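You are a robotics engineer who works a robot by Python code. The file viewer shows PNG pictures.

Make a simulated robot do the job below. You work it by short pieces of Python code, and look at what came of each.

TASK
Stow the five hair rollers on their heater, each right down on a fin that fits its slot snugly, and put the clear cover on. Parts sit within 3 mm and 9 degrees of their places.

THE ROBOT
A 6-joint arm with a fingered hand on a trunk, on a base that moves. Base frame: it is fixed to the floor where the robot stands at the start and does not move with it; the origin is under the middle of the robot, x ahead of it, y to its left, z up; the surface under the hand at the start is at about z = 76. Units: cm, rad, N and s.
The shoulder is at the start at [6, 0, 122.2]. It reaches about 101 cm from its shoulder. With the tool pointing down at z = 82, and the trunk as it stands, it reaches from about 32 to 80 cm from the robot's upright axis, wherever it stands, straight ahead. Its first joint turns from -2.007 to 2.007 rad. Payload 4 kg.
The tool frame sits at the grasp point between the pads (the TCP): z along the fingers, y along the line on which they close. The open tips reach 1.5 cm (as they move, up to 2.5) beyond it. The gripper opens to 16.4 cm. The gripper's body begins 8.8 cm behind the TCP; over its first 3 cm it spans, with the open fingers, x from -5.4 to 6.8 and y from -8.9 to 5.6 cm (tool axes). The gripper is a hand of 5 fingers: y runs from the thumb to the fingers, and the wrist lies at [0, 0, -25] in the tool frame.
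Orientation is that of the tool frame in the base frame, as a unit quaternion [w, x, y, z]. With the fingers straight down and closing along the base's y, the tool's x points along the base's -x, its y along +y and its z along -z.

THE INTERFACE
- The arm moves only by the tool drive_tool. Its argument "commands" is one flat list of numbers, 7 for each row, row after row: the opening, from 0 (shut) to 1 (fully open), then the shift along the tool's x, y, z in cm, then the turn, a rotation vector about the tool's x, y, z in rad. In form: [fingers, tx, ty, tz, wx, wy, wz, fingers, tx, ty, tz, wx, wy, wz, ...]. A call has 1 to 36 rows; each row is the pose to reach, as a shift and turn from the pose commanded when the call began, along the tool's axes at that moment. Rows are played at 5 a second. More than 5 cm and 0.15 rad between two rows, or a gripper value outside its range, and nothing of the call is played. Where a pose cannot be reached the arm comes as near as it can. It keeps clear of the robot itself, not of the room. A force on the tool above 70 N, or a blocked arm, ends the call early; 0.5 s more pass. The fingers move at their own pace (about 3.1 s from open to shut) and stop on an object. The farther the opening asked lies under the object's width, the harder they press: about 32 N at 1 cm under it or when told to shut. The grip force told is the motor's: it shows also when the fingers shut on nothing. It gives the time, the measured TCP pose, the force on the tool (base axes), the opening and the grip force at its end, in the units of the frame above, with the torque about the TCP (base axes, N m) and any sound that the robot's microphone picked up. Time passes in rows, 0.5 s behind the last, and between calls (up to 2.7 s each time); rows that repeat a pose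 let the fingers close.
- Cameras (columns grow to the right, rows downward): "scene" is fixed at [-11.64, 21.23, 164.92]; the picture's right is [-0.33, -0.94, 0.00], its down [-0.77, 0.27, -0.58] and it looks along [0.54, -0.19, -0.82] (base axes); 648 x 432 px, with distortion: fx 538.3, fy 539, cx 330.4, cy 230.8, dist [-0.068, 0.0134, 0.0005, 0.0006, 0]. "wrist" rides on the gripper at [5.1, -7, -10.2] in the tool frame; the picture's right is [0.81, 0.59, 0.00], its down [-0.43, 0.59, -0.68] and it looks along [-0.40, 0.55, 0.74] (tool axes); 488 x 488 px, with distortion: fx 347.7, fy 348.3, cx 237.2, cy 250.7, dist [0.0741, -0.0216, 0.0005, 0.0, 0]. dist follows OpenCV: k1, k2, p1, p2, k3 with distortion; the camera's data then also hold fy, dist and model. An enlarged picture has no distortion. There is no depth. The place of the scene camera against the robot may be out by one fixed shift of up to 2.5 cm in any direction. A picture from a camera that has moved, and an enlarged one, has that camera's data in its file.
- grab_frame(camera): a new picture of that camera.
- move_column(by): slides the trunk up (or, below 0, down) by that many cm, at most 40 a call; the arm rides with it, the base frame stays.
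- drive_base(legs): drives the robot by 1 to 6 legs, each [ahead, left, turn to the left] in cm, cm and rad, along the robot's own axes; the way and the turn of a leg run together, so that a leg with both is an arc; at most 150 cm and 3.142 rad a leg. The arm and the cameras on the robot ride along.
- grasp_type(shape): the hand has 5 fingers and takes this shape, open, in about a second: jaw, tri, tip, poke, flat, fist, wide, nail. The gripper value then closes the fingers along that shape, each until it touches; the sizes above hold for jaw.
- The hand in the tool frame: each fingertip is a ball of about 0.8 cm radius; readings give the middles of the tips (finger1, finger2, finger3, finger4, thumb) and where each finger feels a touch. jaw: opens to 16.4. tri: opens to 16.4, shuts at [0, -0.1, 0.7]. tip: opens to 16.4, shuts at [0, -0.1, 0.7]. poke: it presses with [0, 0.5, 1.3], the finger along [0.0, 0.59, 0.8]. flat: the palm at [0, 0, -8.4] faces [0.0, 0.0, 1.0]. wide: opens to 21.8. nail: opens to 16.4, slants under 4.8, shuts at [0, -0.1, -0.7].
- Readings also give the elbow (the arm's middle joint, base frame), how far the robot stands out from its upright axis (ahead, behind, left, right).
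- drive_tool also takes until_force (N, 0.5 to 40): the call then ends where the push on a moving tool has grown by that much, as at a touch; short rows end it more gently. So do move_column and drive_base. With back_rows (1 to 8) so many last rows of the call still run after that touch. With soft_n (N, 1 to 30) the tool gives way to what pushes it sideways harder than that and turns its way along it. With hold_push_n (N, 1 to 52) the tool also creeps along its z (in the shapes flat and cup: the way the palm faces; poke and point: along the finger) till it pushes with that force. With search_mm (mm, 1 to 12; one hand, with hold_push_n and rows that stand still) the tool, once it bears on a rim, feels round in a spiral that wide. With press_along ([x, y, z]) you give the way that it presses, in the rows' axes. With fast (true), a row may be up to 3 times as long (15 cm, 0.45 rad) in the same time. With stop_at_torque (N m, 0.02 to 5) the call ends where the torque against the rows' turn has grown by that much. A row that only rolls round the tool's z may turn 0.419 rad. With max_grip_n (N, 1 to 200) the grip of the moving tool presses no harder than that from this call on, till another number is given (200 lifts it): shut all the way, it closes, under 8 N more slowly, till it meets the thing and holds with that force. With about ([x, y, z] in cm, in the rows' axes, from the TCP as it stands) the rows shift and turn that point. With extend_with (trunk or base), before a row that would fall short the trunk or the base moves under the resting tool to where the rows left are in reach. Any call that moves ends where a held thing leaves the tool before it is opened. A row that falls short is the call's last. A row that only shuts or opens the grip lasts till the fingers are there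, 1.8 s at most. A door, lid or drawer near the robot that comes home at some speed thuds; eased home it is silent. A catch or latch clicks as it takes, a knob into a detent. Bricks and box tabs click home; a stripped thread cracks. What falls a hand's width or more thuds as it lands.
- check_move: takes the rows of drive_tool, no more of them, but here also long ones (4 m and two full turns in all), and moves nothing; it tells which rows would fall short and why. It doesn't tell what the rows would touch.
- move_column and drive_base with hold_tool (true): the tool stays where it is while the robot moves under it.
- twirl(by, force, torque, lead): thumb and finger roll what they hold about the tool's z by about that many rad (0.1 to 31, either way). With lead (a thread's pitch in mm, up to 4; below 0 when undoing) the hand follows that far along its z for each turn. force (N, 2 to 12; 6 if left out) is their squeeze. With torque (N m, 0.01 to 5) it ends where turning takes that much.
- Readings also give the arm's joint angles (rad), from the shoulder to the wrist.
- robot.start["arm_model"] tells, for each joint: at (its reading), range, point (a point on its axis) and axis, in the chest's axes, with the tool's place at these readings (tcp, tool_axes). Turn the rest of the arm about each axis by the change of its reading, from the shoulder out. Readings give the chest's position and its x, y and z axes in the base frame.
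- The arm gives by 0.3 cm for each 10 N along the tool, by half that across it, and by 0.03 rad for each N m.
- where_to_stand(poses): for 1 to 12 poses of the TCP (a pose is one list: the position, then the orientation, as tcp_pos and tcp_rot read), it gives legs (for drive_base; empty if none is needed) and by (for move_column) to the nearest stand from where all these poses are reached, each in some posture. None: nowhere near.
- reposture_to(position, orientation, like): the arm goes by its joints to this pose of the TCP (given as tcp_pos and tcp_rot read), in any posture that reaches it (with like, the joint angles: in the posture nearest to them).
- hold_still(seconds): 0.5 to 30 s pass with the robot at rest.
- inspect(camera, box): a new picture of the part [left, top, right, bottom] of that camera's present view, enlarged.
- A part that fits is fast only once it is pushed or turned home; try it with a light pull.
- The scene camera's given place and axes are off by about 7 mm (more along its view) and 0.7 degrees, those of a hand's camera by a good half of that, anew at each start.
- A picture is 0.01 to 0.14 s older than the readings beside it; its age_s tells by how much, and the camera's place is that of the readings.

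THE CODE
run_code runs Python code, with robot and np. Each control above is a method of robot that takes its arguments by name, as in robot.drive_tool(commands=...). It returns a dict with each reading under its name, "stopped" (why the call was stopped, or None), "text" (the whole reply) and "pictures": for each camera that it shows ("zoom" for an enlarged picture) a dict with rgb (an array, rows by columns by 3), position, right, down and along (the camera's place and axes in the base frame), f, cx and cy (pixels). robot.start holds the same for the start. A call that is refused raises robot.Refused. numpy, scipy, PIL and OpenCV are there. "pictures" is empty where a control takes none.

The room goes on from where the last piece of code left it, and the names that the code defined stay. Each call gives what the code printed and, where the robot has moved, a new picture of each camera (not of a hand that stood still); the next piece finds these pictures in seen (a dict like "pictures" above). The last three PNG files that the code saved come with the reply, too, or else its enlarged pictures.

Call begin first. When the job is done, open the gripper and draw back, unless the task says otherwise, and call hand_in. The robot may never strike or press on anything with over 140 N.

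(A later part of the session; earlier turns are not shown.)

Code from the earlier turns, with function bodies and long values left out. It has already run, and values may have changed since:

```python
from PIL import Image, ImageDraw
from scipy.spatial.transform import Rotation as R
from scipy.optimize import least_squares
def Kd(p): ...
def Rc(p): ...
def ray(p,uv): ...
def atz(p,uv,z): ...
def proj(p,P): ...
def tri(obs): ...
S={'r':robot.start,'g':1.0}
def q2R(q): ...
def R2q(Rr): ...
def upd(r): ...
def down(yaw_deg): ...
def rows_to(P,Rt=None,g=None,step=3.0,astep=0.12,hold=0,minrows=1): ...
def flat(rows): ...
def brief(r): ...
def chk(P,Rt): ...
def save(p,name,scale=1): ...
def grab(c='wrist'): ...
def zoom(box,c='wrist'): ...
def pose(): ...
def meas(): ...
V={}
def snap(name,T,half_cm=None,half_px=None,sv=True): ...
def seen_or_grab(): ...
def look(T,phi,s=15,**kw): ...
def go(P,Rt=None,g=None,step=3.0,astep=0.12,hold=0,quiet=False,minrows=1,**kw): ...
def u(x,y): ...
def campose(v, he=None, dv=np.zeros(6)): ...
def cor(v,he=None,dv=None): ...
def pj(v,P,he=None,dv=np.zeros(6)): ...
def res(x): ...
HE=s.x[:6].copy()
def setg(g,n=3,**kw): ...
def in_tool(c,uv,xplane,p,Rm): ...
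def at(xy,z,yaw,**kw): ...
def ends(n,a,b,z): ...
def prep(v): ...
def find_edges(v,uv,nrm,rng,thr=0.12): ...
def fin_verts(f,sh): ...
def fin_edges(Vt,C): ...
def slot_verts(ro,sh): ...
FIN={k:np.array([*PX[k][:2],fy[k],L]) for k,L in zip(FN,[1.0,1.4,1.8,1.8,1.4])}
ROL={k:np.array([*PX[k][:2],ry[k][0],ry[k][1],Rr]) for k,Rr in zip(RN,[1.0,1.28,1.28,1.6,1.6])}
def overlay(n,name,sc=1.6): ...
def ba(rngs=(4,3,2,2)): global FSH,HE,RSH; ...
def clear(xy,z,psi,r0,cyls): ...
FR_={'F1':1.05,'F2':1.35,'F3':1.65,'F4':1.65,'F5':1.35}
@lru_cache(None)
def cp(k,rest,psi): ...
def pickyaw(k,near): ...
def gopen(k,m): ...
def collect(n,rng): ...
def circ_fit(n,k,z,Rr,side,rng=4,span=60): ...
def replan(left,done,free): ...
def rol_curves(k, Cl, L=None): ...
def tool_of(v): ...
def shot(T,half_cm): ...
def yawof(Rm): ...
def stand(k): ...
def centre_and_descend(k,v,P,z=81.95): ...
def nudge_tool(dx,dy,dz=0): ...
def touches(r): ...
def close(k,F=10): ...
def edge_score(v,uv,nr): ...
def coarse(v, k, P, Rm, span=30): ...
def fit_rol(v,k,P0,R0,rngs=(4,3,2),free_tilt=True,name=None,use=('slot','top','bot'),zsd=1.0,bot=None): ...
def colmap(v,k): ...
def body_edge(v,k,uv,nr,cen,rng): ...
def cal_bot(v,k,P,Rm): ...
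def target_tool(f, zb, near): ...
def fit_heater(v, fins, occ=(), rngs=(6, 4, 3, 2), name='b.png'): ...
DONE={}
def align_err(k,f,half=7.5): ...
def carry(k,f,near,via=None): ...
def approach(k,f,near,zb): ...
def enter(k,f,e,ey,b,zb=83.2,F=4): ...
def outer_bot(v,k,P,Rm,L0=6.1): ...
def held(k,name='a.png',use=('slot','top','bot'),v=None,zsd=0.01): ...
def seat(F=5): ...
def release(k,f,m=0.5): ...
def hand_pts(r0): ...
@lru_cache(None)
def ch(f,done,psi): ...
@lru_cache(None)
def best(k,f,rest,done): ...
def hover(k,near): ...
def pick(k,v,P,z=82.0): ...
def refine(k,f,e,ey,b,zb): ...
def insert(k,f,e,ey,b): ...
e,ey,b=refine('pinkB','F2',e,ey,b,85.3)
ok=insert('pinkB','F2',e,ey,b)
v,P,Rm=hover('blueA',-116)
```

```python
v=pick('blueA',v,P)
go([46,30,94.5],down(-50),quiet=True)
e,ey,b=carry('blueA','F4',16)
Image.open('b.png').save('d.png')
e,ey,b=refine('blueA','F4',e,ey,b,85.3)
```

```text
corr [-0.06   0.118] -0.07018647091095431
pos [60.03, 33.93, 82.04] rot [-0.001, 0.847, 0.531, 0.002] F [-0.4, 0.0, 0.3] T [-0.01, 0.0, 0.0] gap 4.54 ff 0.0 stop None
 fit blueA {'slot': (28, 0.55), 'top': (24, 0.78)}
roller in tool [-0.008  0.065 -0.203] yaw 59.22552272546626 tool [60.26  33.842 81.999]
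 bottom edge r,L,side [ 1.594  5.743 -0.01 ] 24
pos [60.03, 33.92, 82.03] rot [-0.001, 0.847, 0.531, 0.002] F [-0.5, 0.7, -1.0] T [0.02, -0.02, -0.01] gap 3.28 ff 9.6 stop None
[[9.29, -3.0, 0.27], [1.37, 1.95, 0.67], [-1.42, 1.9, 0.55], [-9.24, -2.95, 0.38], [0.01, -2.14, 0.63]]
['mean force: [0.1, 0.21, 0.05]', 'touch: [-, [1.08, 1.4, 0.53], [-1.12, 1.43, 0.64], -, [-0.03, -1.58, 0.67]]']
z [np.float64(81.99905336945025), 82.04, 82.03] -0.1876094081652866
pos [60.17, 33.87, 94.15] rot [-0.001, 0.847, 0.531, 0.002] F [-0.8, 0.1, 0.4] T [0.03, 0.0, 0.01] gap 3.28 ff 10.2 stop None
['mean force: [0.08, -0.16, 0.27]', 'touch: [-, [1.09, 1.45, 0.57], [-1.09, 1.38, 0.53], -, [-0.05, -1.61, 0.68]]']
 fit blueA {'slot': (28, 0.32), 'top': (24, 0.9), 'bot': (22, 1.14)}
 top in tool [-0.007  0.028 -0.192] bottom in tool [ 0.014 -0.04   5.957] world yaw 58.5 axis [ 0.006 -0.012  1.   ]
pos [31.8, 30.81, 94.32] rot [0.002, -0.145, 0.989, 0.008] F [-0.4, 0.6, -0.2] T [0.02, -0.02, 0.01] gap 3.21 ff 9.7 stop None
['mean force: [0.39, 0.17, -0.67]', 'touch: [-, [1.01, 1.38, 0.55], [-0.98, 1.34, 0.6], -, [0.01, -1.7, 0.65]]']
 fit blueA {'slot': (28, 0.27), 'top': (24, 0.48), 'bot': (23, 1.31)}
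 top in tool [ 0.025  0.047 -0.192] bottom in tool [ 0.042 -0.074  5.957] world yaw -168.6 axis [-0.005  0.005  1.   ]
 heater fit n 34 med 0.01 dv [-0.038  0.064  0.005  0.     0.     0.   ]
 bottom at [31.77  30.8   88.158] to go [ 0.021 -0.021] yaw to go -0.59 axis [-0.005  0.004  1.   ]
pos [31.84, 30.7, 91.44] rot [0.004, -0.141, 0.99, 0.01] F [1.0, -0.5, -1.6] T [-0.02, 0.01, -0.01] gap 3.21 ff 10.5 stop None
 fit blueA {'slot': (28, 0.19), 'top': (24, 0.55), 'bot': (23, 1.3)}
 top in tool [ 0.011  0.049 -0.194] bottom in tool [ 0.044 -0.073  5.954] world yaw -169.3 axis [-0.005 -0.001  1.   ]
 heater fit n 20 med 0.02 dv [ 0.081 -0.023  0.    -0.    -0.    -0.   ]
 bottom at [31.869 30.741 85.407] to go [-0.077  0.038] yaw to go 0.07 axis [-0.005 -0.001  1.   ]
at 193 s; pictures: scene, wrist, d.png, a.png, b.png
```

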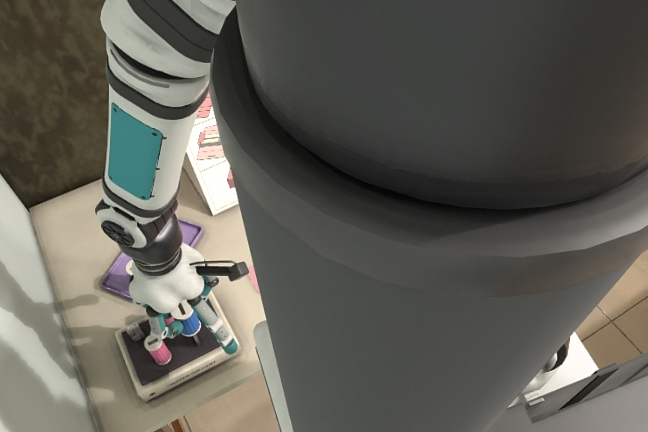

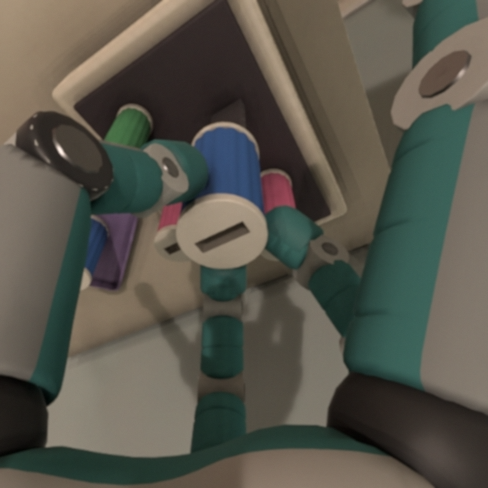

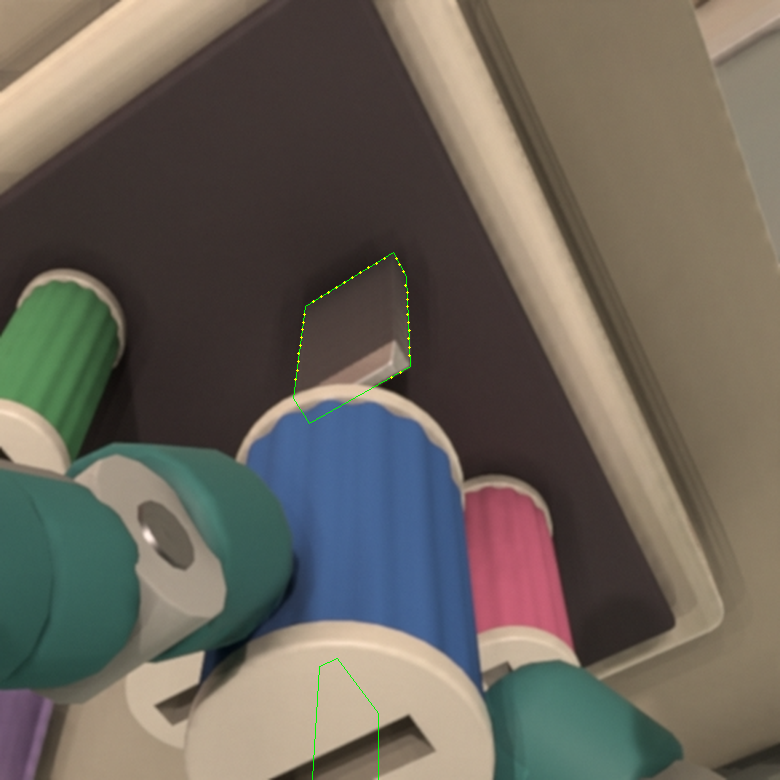

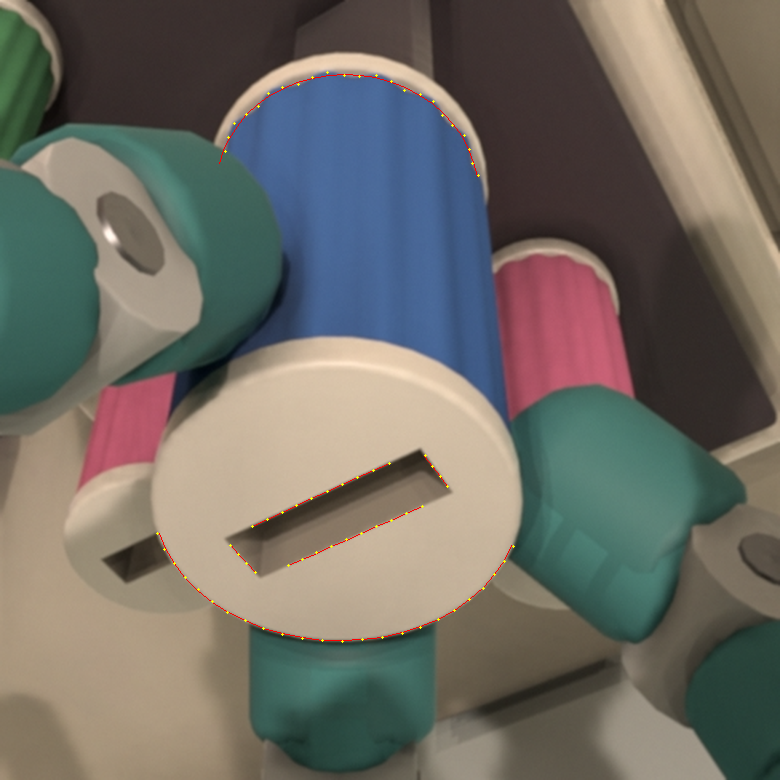

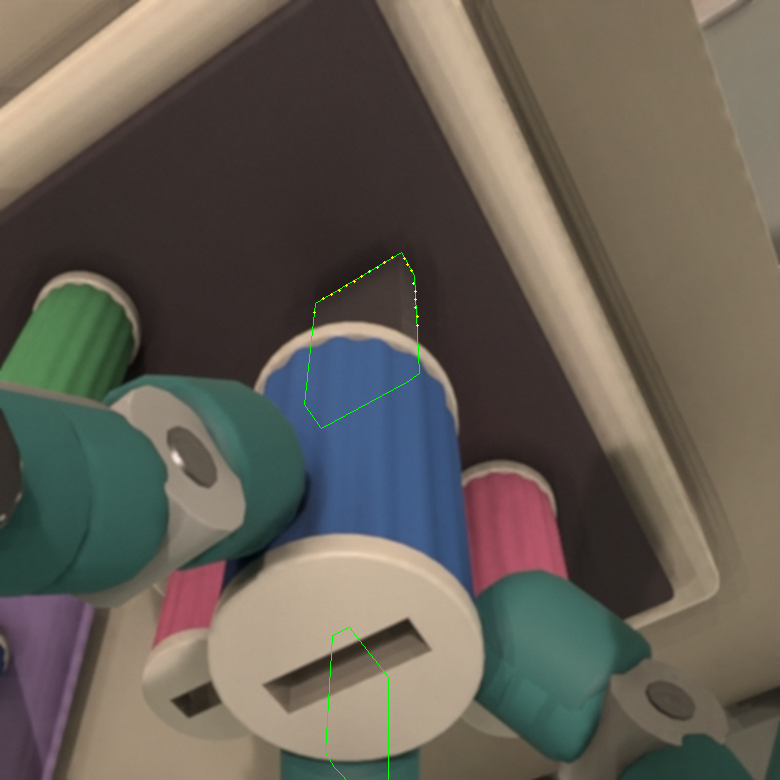

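```python
ok=insert('blueA','F4',e*0.8,ey,b); print(ok)
```

```text
pos [31.66, 30.74, 89.02] rot [0.004, -0.141, 0.99, 0.01] F [0.3, -0.9, 0.0] T [-0.05, -0.02, 0.02] gap 3.1 ff 9.8 stop None
['mean force: [0.37, -0.41, -0.41]', 'touch: [-, [1.04, 1.37, 0.6], [-1.21, 1.37, 0.64], -, [0.05, -1.64, 0.54]]']
bottom z 83.12724170577282
pos [31.73, 30.79, 86.15] rot [0.004, -0.14, 0.99, 0.008] F [-0.5, -0.5, 0.2] T [-0.07, -0.03, 0.02] gap 3.2 ff 9.6 stop stopped in row 15: the force on the tool changed by as much as was asked; the commanded pose now lies on the row's line, as far along as the tool got
['touch: [-, [1.05, 1.38, 0.6], [-1.12, 1.41, 0.57], -, [-0.03, -1.55, 0.64]]']
bottom z 80.25724170577283
foot z 80.18760940816529
 fit blueA {'slot': (28, 0.34), 'top': (24, 0.83), 'bot': (23, 1.49)}
 top in tool [-0.041  0.037 -0.201] bottom in tool [ 0.059 -0.078  5.947] world yaw -169.9 axis [0.006 0.002 1.   ]
True
at 201 s; pictures: scene, wrist, a.png
```

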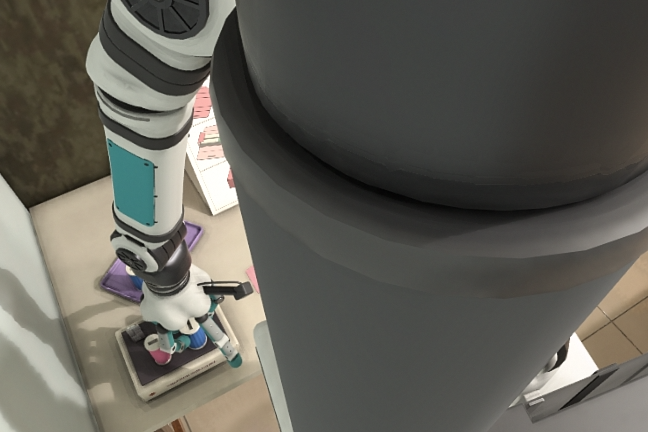

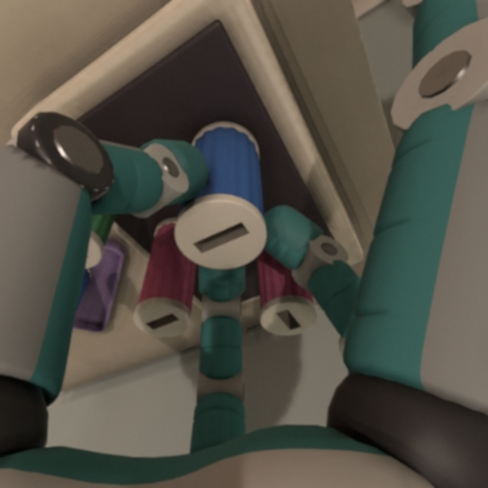

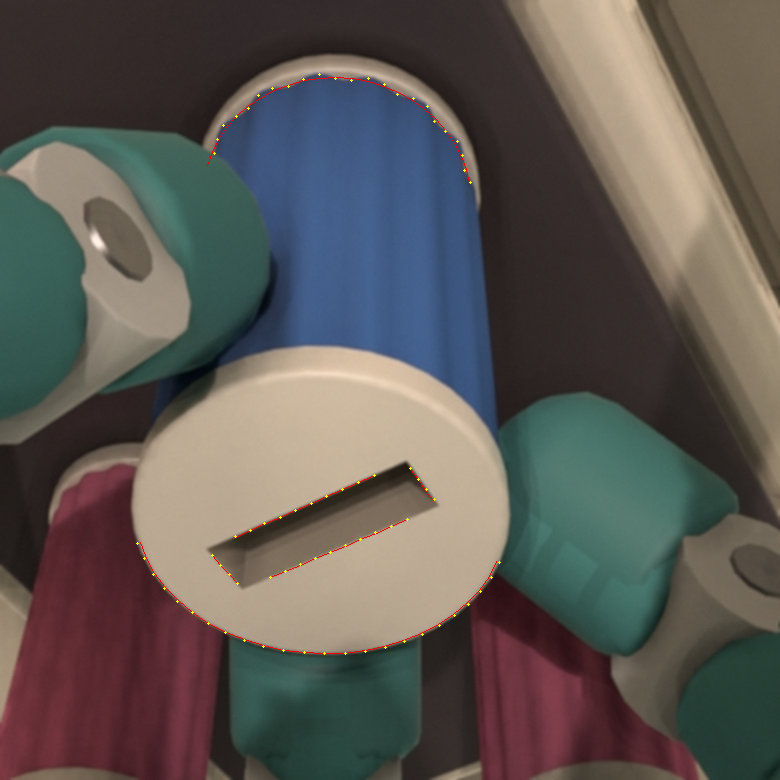

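```python
release('blueA','F4')
print([(ps,round(ch('F3',('F1','F2','F4','F5'),ps),2)) for ps in range(-44,76,4)])
v,P,Rm=hover('blueB',-14)
```

```text
4.43 [[11.31, -3.62, -1.13], [1.73, 2.37, 0.71], [-1.87, 2.5, 0.6], [-11.14, -3.62, -1.05], [-0.02, -3.04, 0.68]]
['mean force: [-0.22, -0.01, 0.36]']
[(-44, np.float64(-0.31)), (-40, np.float64(-0.14)), (-36, np.float64(0.06)), (-32, np.float64(0.3)), (-28, np.float64(0.55)), (-24, np.float64(0.79)), (-20, np.float64(0.51)), (-16, np.float64(0.24)), (-12, np.float64(-0.01)), (-8, np.float64(-0.25)), (-4, np.float64(-0.45)), (0, np.float64(-0.58)), (4, np.float64(-0.64)), (8, np.float64(-0.64)), (12, np.float64(-0.65)), (16, np.float64(-0.64)), (20, np.float64(-0.62)), (24, np.float64(-0.51)), (28, np.float64(-0.34)), (32, np.float64(-0.11)), (36, np.float64(-0.09)), (40, np.float64(-0.74)), (44, np.float64(-0.95)), (48, np.float64(-0.95)), (52, np.float64(-0.95)), (56, np.float64(-0.95)), (60, np.float64(-0.95)), (64, np.float64(-0.33)), (68, np.float64(0.14)), (72, np.float64(-0.08))]
pick yaw -13.93442605202793
pos [48.26, 38.27, 84.88] rot [-0.004, 0.121, 0.993, 0.0] F [-0.6, -0.4, -0.2] T [-0.02, 0.01, -0.01] gap 4.65 ff 0.1 stop None
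 fit blueB {'slot': (28, 0.44), 'top': (24, 0.44)}
roller [48.355 38.091 82.209] 110.43251499226943 model [48.271 38.225] 110.79201481064993 tool by cam [48.314 38.087 84.877]
at 209 s; pictures: scene, wrist, a.png
```

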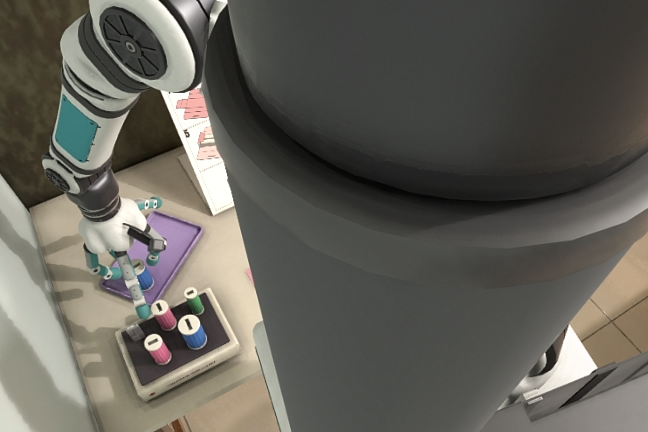

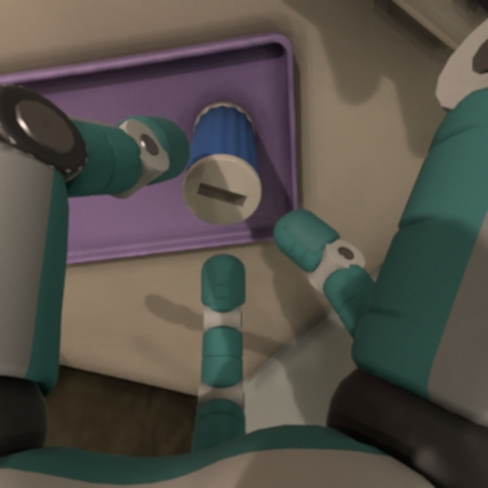

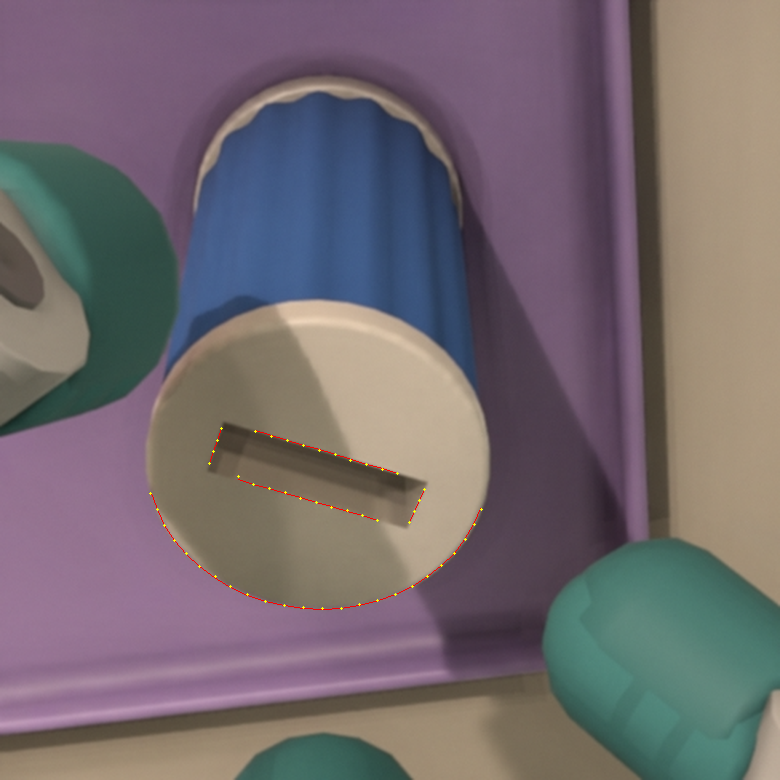

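```python
hc=[(*FIN[j][:2],FR_[j],86.25) for j in DONE]+[(*FIN['F3'][:2],1.0,84.75)]
for pp in (-14,-194): print(pp,clear(ROL['blueB'][:2],82.0,pp,1.69+1.4,hc))
p,Rm=pose(); go([p[0],p[1],94],Rm,step=1.5,quiet=True)
go([48,34,94],down(-100),quiet=True); go([48,35,94],down(-180),quiet=True)
v,P,Rm=hover('blueB',-194); print(S['r']['joint angles'])
```

```text
-14 0.3828123979799971
-194 3.4254054767912283
pick yaw -193.93442605202793
pos [48.17, 38.19, 84.86] rot [0.0, 0.993, -0.12, -0.006] F [-0.7, -0.1, -0.5] T [-0.04, 0.02, -0.03] gap 4.65 ff 0.0 stop None
 fit blueB {'slot': (28, 0.61), 'top': (23, 0.5)}
roller [48.46  38.443 82.205] 110.58401508256355 model [48.271 38.225] 110.79201481064993 tool by cam [48.312 38.209 84.854]
[-0.73, 0.909, 0.0, 1.613, 0.014, 0.625, 2.529]
at 218 s; pictures: scene, wrist, a.png
```

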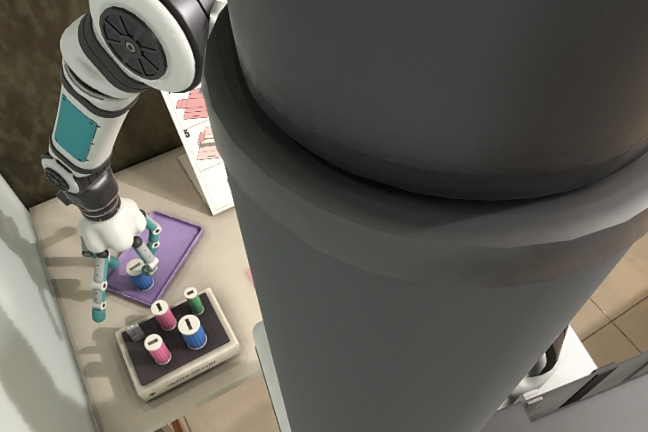

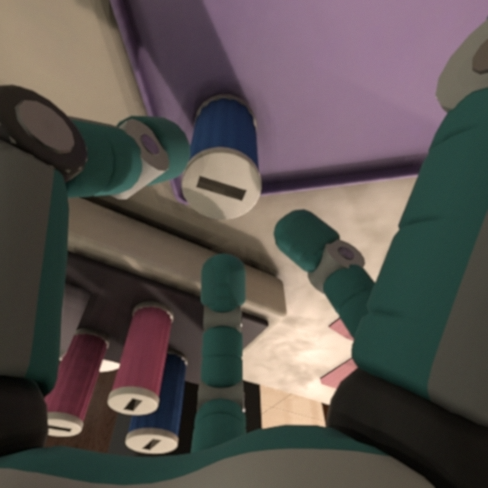

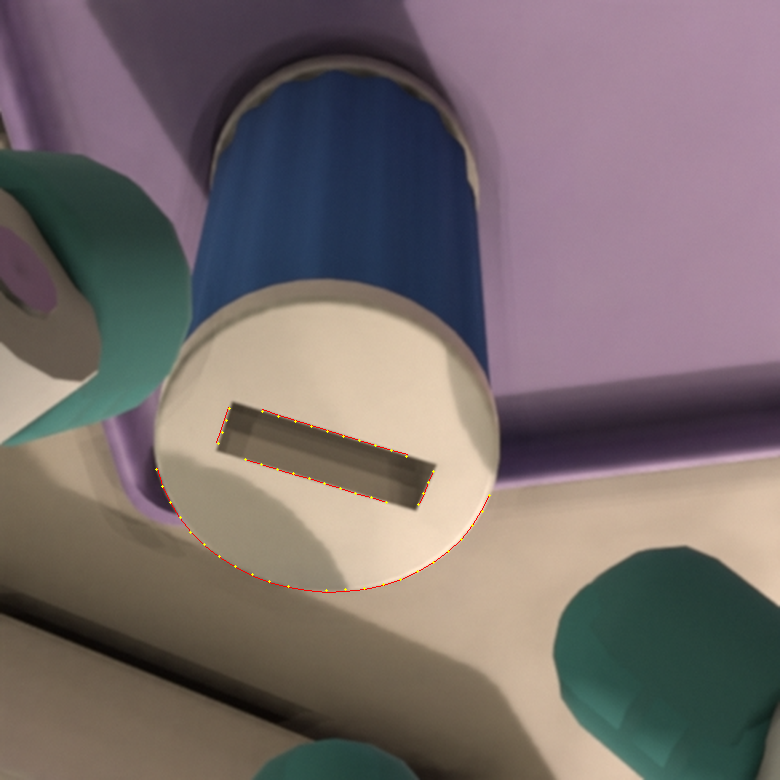

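```python
P[:2]=0.5*(P[:2]+ROL['blueB'][:2])
v=pick('blueB',v,P)
go([47,32,94.5],down(-170),quiet=True); go([44,33,94.5],down(-24),quiet=True)
e,ey,b=carry('blueB','F3',-24)
Image.open('b.png').save('d.png')
e,ey,b=refine('blueB','F3',e,ey,b,85.3)
```

```text
corr [0.053 0.126] 0.14290582733983115
pos [48.33, 38.28, 81.93] rot [0.0, 0.993, -0.12, -0.006] F [-0.2, 0.4, 0.1] T [0.02, -0.01, 0.03] gap 4.65 ff 0.1 stop None
 fit blueB {'slot': (28, 0.47), 'top': (24, 0.87)}
roller in tool [-0.034 -0.007 -0.11 ] yaw 110.68021293124525 tool [48.248 38.249 82.111]
 bottom edge r,L,side [1.622 5.903 0.015] 24
pos [48.33, 38.28, 81.94] rot [0.0, 0.993, -0.12, -0.006] F [-0.2, -0.1, 0.6] T [-0.01, 0.02, 0.04] gap 3.42 ff 9.8 stop None
[[9.97, -3.25, -0.04], [1.33, 1.82, 0.55], [-1.34, 1.79, 0.52], [-8.84, -2.9, 0.45], [-0.03, -2.19, 0.47]]
['mean force: [0.2, 0.11, 0.04]', 'touch: [-, [0.89, 1.34, 0.55], [-1.06, 1.3, 0.5], -, [0.15, -1.7, 0.5]]']
z [np.float64(82.11086736234303), 81.93, 81.94] -0.2170047438676903
pos [48.45, 38.22, 93.99] rot [0.0, 0.993, -0.12, -0.006] F [0.0, -1.5, -0.4] T [0.02, -0.01, -0.02] gap 3.39 ff 10.9 stop None
['mean force: [0.15, 0.18, -0.36]', 'touch: [-, [0.95, 1.36, 0.6], [-1.16, 1.29, 0.61], -, [0.04, -1.66, 0.48]]']
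 fit blueB {'slot': (28, 0.52), 'top': (24, 0.56), 'bot': (23, 1.16)}
 top in tool [-0.031 -0.101 -0.206] bottom in tool [ 0.044 -0.083  5.943] world yaw 109.3 axis [0.001 0.005 1.   ]
pos [35.43, 39.96, 94.3] rot [0.001, 0.195, 0.981, -0.002] F [-0.1, 0.2, -0.2] T [0.05, -0.01, -0.01] gap 3.39 ff 10.6 stop None
['mean force: [-0.13, -0.07, -0.66]', 'touch: [-, [1.05, 1.5, 0.61], [-1.13, 1.29, 0.55], -, [0.12, -1.72, 0.44]]']
 fit blueB {'slot': (28, 0.43), 'top': (24, 1.15), 'bot': (23, 1.4)}
 top in tool [ 0.009 -0.096 -0.202] bottom in tool [-0.005 -0.091  5.948] world yaw -78.7 axis [-0.005  0.004  1.   ]
 heater fit n 33 med 0.2 dv [ 0.021  0.061 -0.01   0.    -0.    -0.   ]
 bottom at [35.43  39.898 88.258] to go [-0.07   0.057] yaw to go -0.6 axis [-0.005  0.004  1.   ]
pos [35.36, 40.15, 91.28] rot [-0.004, 0.2, 0.98, -0.003] F [-0.1, -0.3, 0.3] T [-0.01, -0.02, -0.02] gap 3.38 ff 9.9 stop None
 fit blueB {'slot': (28, 0.48), 'top': (24, 1.04), 'bot': (23, 1.48)}
 top in tool [-0.014 -0.099 -0.202] bottom in tool [-0.008 -0.092  5.948] world yaw -80.2 axis [0.008 0.003 1.   ]
 heater fit n 18 med 0.13 dv [ 0.04   0.172  0.019  0.001 -0.     0.   ]
 bottom at [35.381 40.034 85.195] to go [-0.022 -0.078] yaw to go 0.88 axis [0.008 0.002 1.   ]
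at 237 s; pictures: scene, wrist, d.png, a.png, b.png
```

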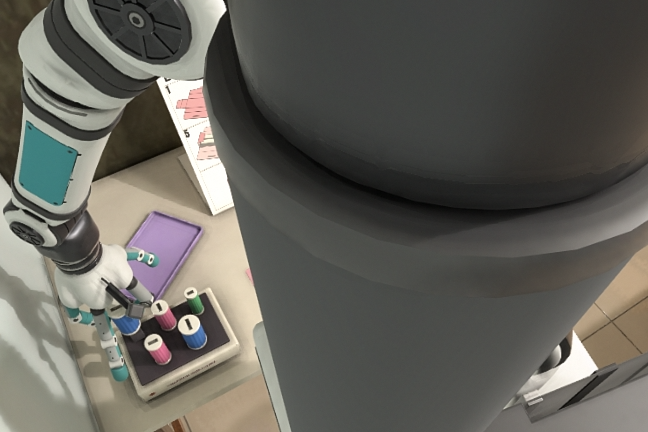

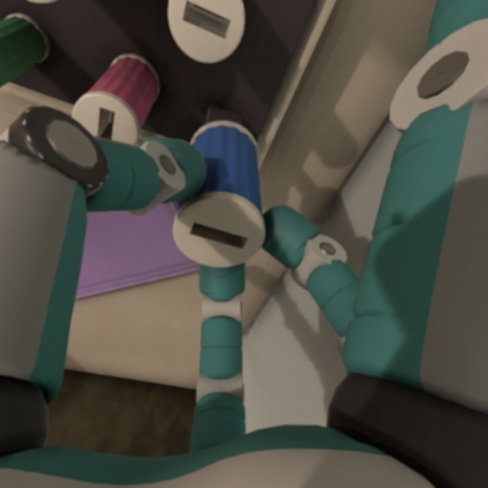

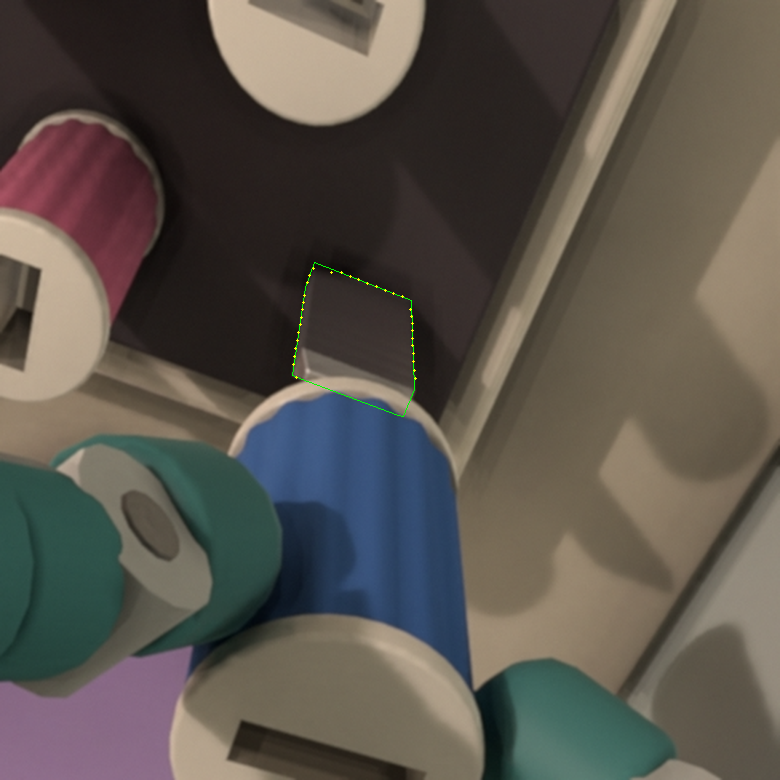

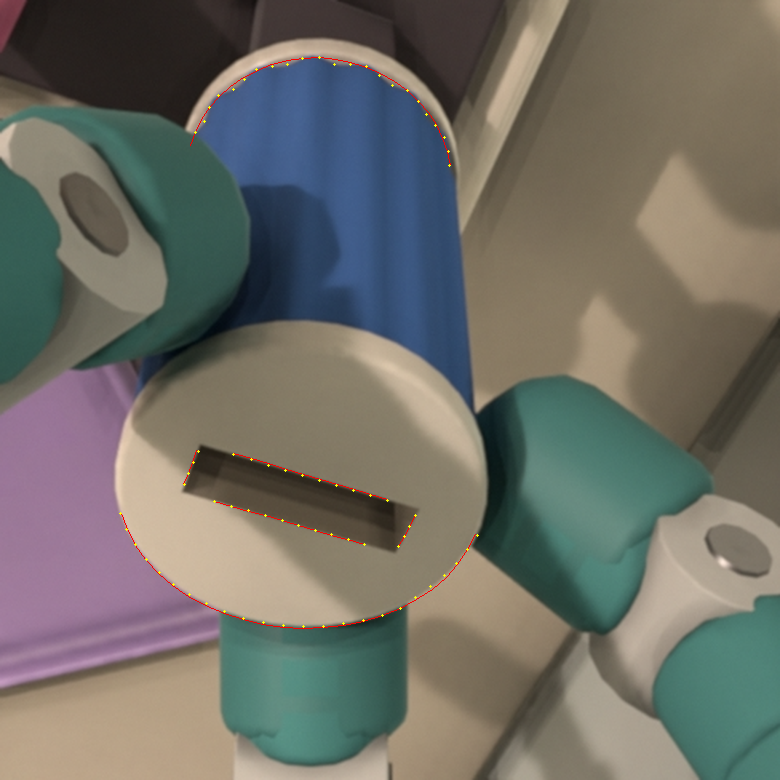

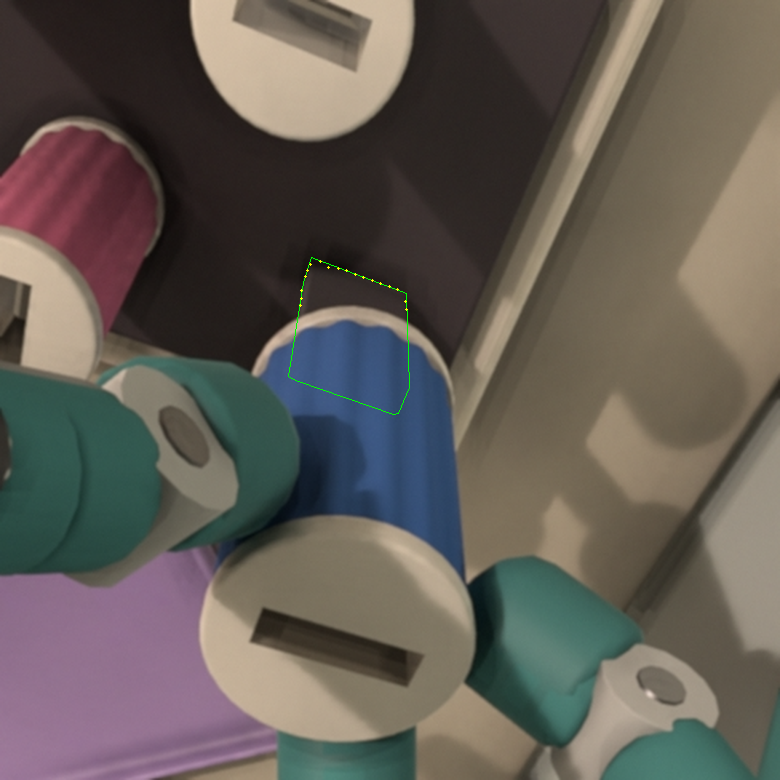

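```python
ok=insert('blueB','F3',e*0.8,ey,b); print(ok)
```

```text
pos [35.28, 39.93, 89.26] rot [-0.004, 0.192, 0.981, -0.001] F [0.2, -0.5, -1.0] T [0.0, 0.01, 0.04] gap 3.38 ff 10.1 stop None
['mean force: [0.01, 0.08, -0.61]', 'touch: [-, [0.9, 1.36, 0.6], [-1.07, 1.3, 0.63], -, [0.07, -1.68, 0.56]]']
bottom z 83.26894163289508
pos [35.41, 40.09, 86.2] rot [-0.004, 0.192, 0.981, -0.001] F [-1.7, -0.2, 1.6] T [0.0, -0.03, 0.02] gap 3.42 ff 10.5 stop stopped in row 15: the force on the tool changed by as much as was asked; the commanded pose now lies on the row's line, as far along as the tool got
['touch: [-, [0.88, 1.36, 0.59], [-0.96, 1.32, 0.49], -, [0.07, -1.67, 0.56]]']
bottom z 80.20894163289508
foot z 80.26700474386769
 fit blueB {'slot': (28, 0.3), 'top': (24, 0.77), 'bot': (22, 1.33)}
 top in tool [-0.008 -0.115 -0.21 ] bottom in tool [-0.048 -0.076  5.94 ] world yaw -79.1 axis [ 0.001 -0.004  1.   ]
True
at 245 s; pictures: scene, wrist, a.png
```

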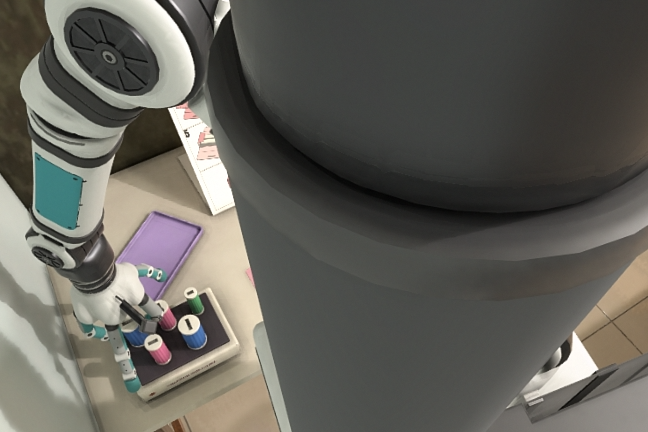

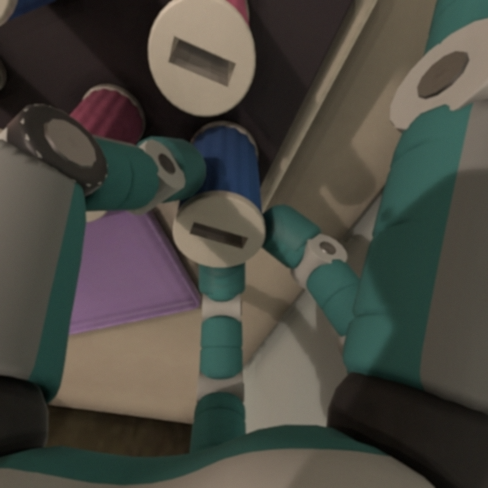

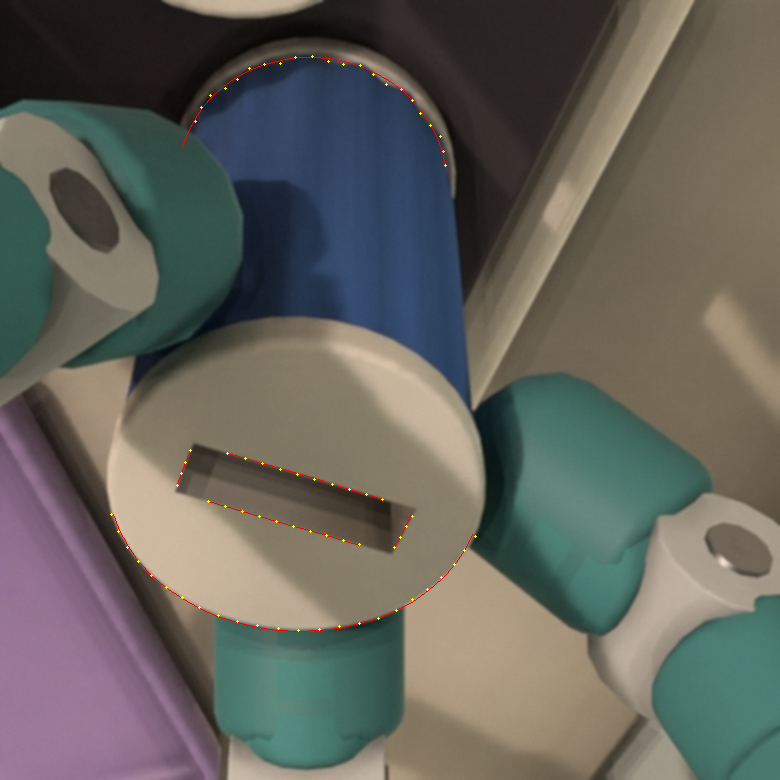

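```python
release('blueB','F3',0.45)
go([40,28,97],down(-10),g=1.0,quiet=True); setg(1.0)
W={}
for n,phi in [('k150',160),('k100',101),('k55',55)]:
    look([33.7,34,83],phi,19); W[n]=shot([33.7,34,81.5],12.5); save(W[n],n+'.png',1.8)
```

```text
4.35 [[11.22, -3.69, -1.01], [1.6, 2.42, 0.62], [-1.7, 2.43, 0.7], [-11.32, -3.7, -1.05], [0.03, -2.91, 0.59]]
['mean force: [-0.35, 0.0, 0.47]']
pos [45.64, 29.54, 97.01] rot [0.0, 0.799, -0.601, 0.003] F [-0.2, -0.1, -0.5] T [-0.01, -0.04, 0.01] gap 16.33 ff 0.1 stop None
pos [35.96, 21.18, 97.08] rot [0.003, -0.399, 0.917, -0.001] F [-0.2, 0.3, 0.0] T [0.0, 0.02, -0.03] gap 16.33 ff 0.1 stop None
pos [26.16, 23.29, 97.06] rot [0.002, -0.009, 1.0, -0.001] F [0.2, -0.4, 0.0] T [0.01, -0.01, -0.02] gap 16.33 ff 0.1 stop None
at 260 s; pictures: scene, wrist, k150.png, k100.png, k55.png
```

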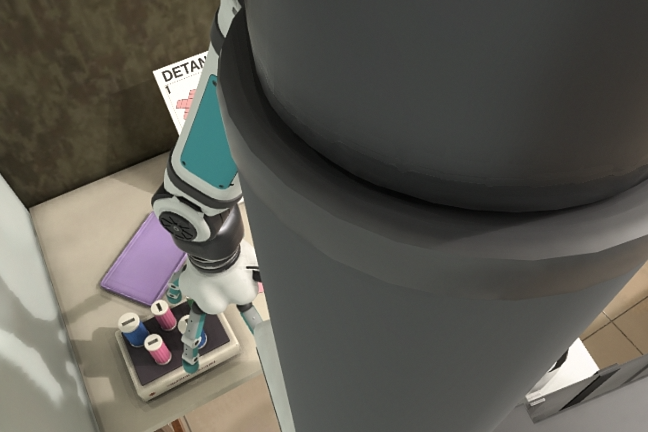

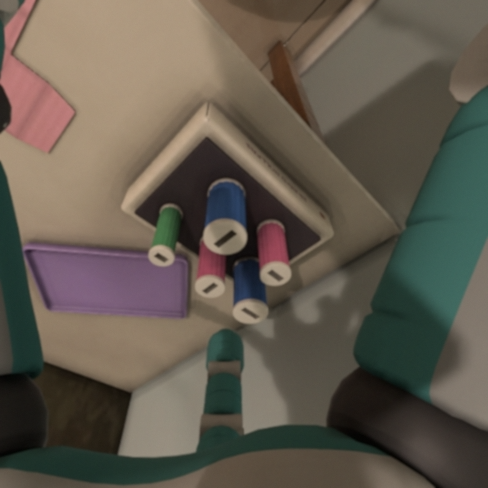

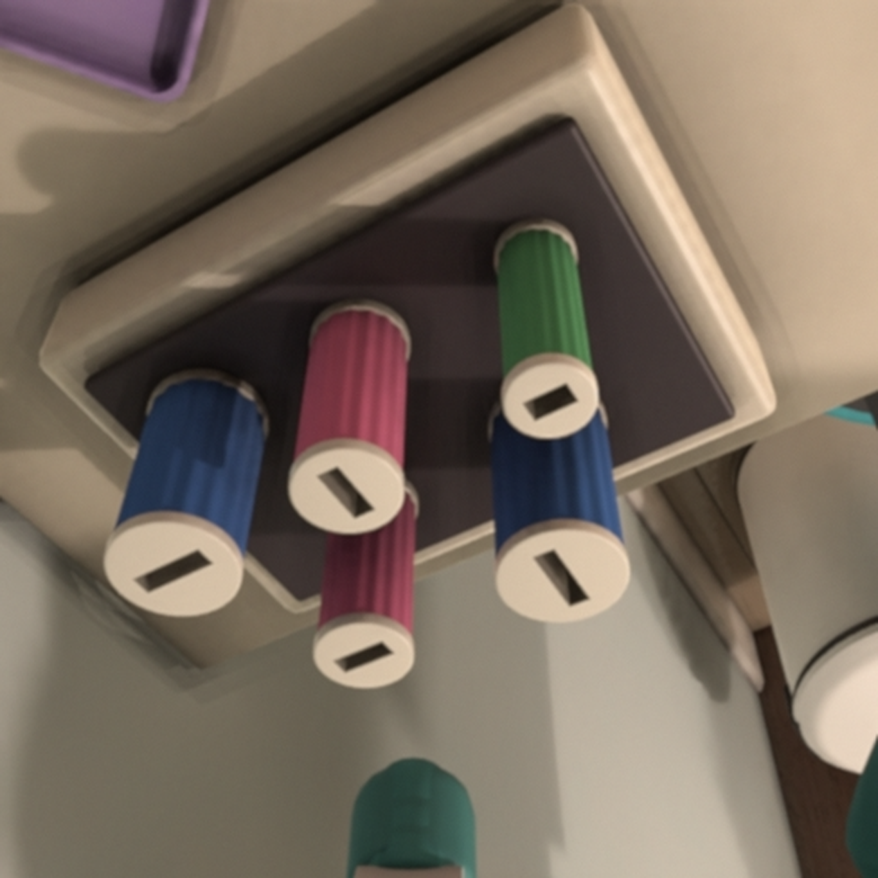

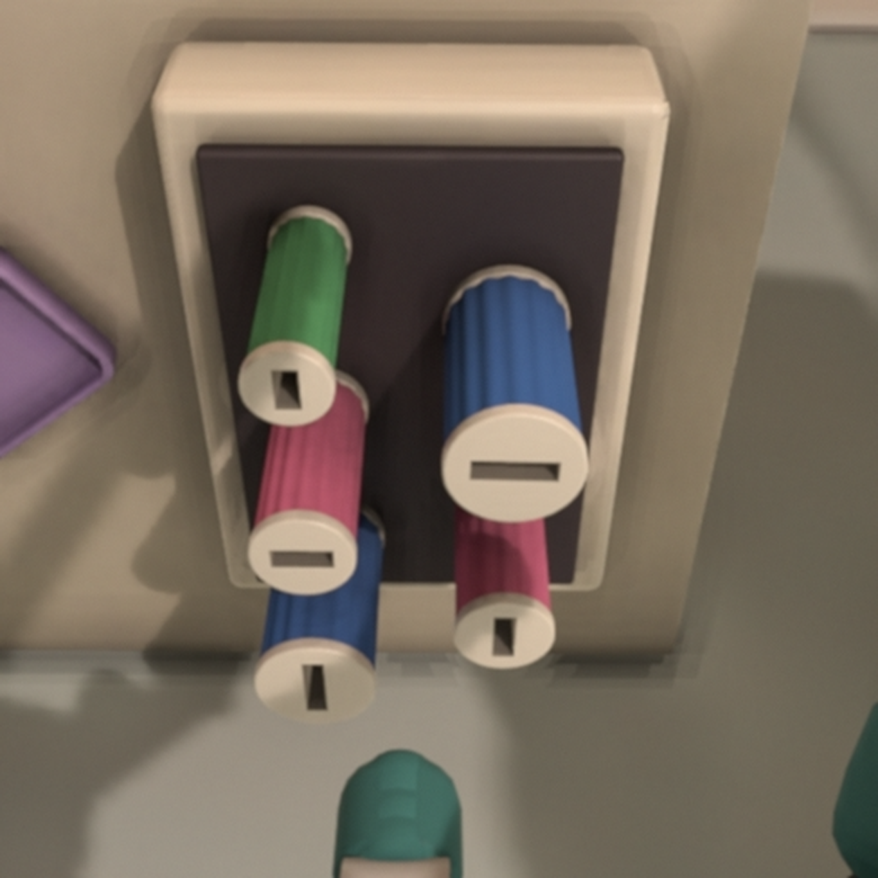

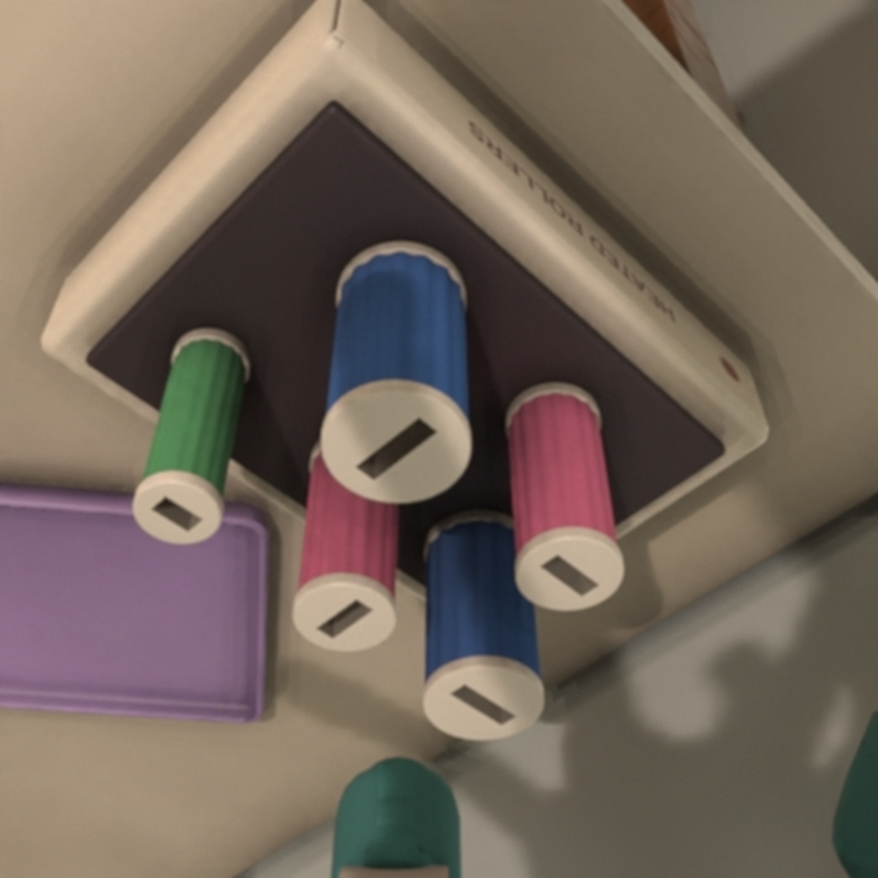

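```python
for f,k in DONE.items():
    obs=[]
    for n,v in W.items():
        P,Rm=fit_rol(v,k,np.array([*FIN[f][:2],86.25]),R.from_euler('z',FIN[f][2]),free_tilt=False,use=('slot','top'),zsd=0.01,rngs=(2,2))
        obs.append((dict(cor(v),dist=np.zeros(5)),pj(v,P)[0]))
    X,e=tri(obs); print(f,k,X,X[:2]-FIN[f][:2])
# plate: box with centre, yaw, half sizes, top and ledge heights
def box_verts(x):
    cx,cy,a,hx,hy,z0,z1=x; e1=np.array([np.cos(a),np.sin(a),0]);e2=np.array([-np.sin(a),np.cos(a),0])
    return np.array([np.array([cx,cy,z])+s1*hx*e1+s2*hy*e2 for z in (z0,z1) for s1,s2 in ((1,1),(-1,1),(-1,-1),(1,-1))])
BF=[[3,2,1,0]]+[[i,(i+1)%4,4+(i+1)%4,4+i] for i in range(4)]+[[4,5,6,7]]
def box_edges(Vt,C):
    vis=[np.dot(np.cross(Vt[f[1]]-Vt[f[0]],Vt[f[2]]-Vt[f[1]]),C-Vt[f[0]])>0 for f in BF]; E={}
    for f,v_ in zip(BF,vis):
        for i in range(4): E.setdefault(tuple(sorted((f[i],f[(i+1)%4]))),[]).append(v_)
    return [(e,sum(l)) for e,l in E.items()]
PL=np.array([33.75,34.2,np.radians(10.9),5.3,7.85,79.6,80.08])
views=[V[n] for n in ('h150','h90','h20','c36','c100','c-25')]
for rng in (6,4,2):
    ob=[]
    for v in views:
        v.pop('lg',None); dv=v['dv']; C=campose(v,HE,dv)[0]; Vt=box_verts(PL)
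        for e,cn in box_edges(Vt,C):
            if cn!=1 or e[1]-e[0]==4: continue
            ts=np.linspace(.05,.95,30)[:,None]; uv=pj(v,Vt[e[0]]*(1-ts)+Vt[e[1]]*ts,HE,dv); d=uv[-1]-uv[0]; d/=np.linalg.norm(d); nr=np.tile([-d[1],d[0]],(30,1))
            q,ok=find_edges(v,uv,nr,rng,0.4)
            if ok.any(): ob.append((v,e,ts[ok],q[ok],nr[ok]))
    def res(x):
        Vt=box_verts(x); return np.concatenate([((pj(v,Vt[e[0]]*(1-ts)+Vt[e[1]]*ts,HE,v['dv'])-q)*nr).sum(1) for v,e,ts,q,nr in ob]+[[(x[6]-80.05)/0.02]])
    s=least_squares(res,PL,loss='cauchy',f_scale=0.7); PL=s.x
print('plate',PL,np.degrees(PL[2]),np.median(abs(s.fun)))
go([40,15,102],down(-30),quiet=True); go([45,-15,104],down(-120),quiet=True)
look([47,-48,80],-90,24); print(S['r']['text'])
```

```text
fit green {'slot': (28, 0.8), 'top': (24, 0.41)}
 fit green {'slot': (28, 0.6), 'top': (24, 0.34)}
 fit green {'slot': (28, 0.45), 'top': (24, 0.2)}
F1 green [37.349 29.372 86.469] [-0.009 -0.113]
 fit pinkA {'slot': (28, 0.72), 'top': (24, 0.17)}
 fit pinkA {'slot': (28, 0.9), 'top': (24, 0.2)}
 fit pinkA {'slot': (28, 0.32), 'top': (24, 0.3)}
F5 pinkA [30.749 36.57  86.465] [ 0.091 -0.135]
 fit pinkB {'slot': (28, 0.54), 'top': (24, 0.34)}
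 fit pinkB {'slot': (28, 0.45), 'top': (24, 0.23)}
 fit pinkB {'slot': (28, 0.43), 'top': (24, 0.2)}
F2 pinkB [36.383 34.649 86.459] [ 0.023 -0.074]
 fit blueA {'slot': (28, 0.53), 'top': (24, 0.31)}
 fit blueA {'slot': (28, 0.51), 'top': (24, 0.38)}
 fit blueA {'slot': (28, 0.61), 'top': (24, 0.63)}
F4 blueA [31.873 30.706 86.482] [ 0.081 -0.073]
 fit blueB {'slot': (28, 0.64), 'top': (24, 0.41)}
 fit blueB {'slot': (28, 0.71), 'top': (24, 0.21)}
 fit blueB {'slot': (28, 0.36), 'top': (24, 0.33)}
F3 blueB [35.424 39.767 86.471] [ 0.064 -0.188]
plate [33.794 34.253  0.189  5.307  7.83  79.602 79.924] 10.846332679382455 0.22753916022642084
pos [47.07, -31.85, 97.66] rot [0.0, 0.951, 0.31, 0.0] F [-0.5, -0.2, 0.1] T [0.05, -0.01, -0.02] gap 16.33 ff 0.1 stop None
clock: 267.5
tcp_pos: [47.07, -31.85, 97.66]
tcp_rot: [0.0, 0.951, 0.31, 0.0]
ft_force: [-0.5, -0.2, 0.1]
mean force: [0.18, -0.24, 0.05]
ft_torque: [0.05, -0.01, -0.02]
finger_gap: 16.33
finger_force: 0.1
shape: tri
fingertips: [[11.24, -3.59, -1.14], [5.38, 7.31, 0.71], [-5.3, 7.26, 0.62], [-11.32, -3.7, -1.05], [-0.06, -9.0, 0.76]]
joint angles: [0.661, 0.55, 0.0, 1.861, 0.0, 0.731, 0.279]
elbow: [23.2, -13.33, 150.64]
joints allow a turn about the tool's z of: [2.618, -3.142]
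trunk travel left (down, up): [-75.0, 24.0]
robot x, y, heading: [0.18, 0.31, -0.001]
stands out: [56.6, 30.8, 30.8, 41.7]
chest position: [0.08, -0.09, 122.18]
chest axes: [[1.0, 0.0, -0.0012], [0.0, 1.0, 0.0004], [0.0012, -0.0004, 1.0]]
at 268 s; pictures: scene, wrist
```

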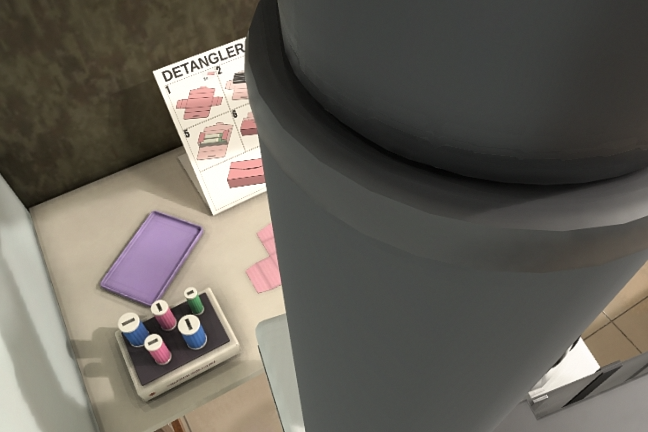

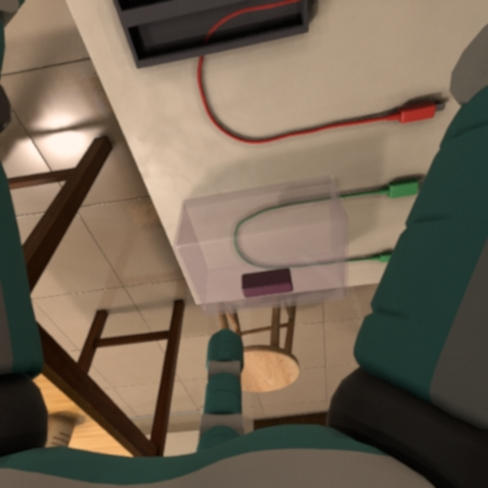

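```python
CV={}
CV['a']=shot([49,-50,80],13); save(CV['a'],'a.png',1.8)
look([49,-50,81],-20,22); CV['b']=shot([49,-50,80],13); save(CV['b'],'b.png',1.8)
look([49,-50,81],-140,22); CV['c']=shot([49,-50,80],13); save(CV['c'],'c.png',1.8)
```

```text
pos [34.95, -45.13, 97.24] rot [-0.001, 0.601, 0.799, 0.004] F [0.0, -0.1, -1.1] T [-0.02, 0.01, 0.02] gap 16.33 ff 0.0 stop None
pos [60.38, -40.64, 97.25] rot [0.001, 0.993, -0.122, 0.002] F [-0.3, -0.3, -0.6] T [0.01, 0.02, 0.01] gap 16.33 ff 0.1 stop None
at 274 s; pictures: scene, wrist, a.png, b.png, c.png
```

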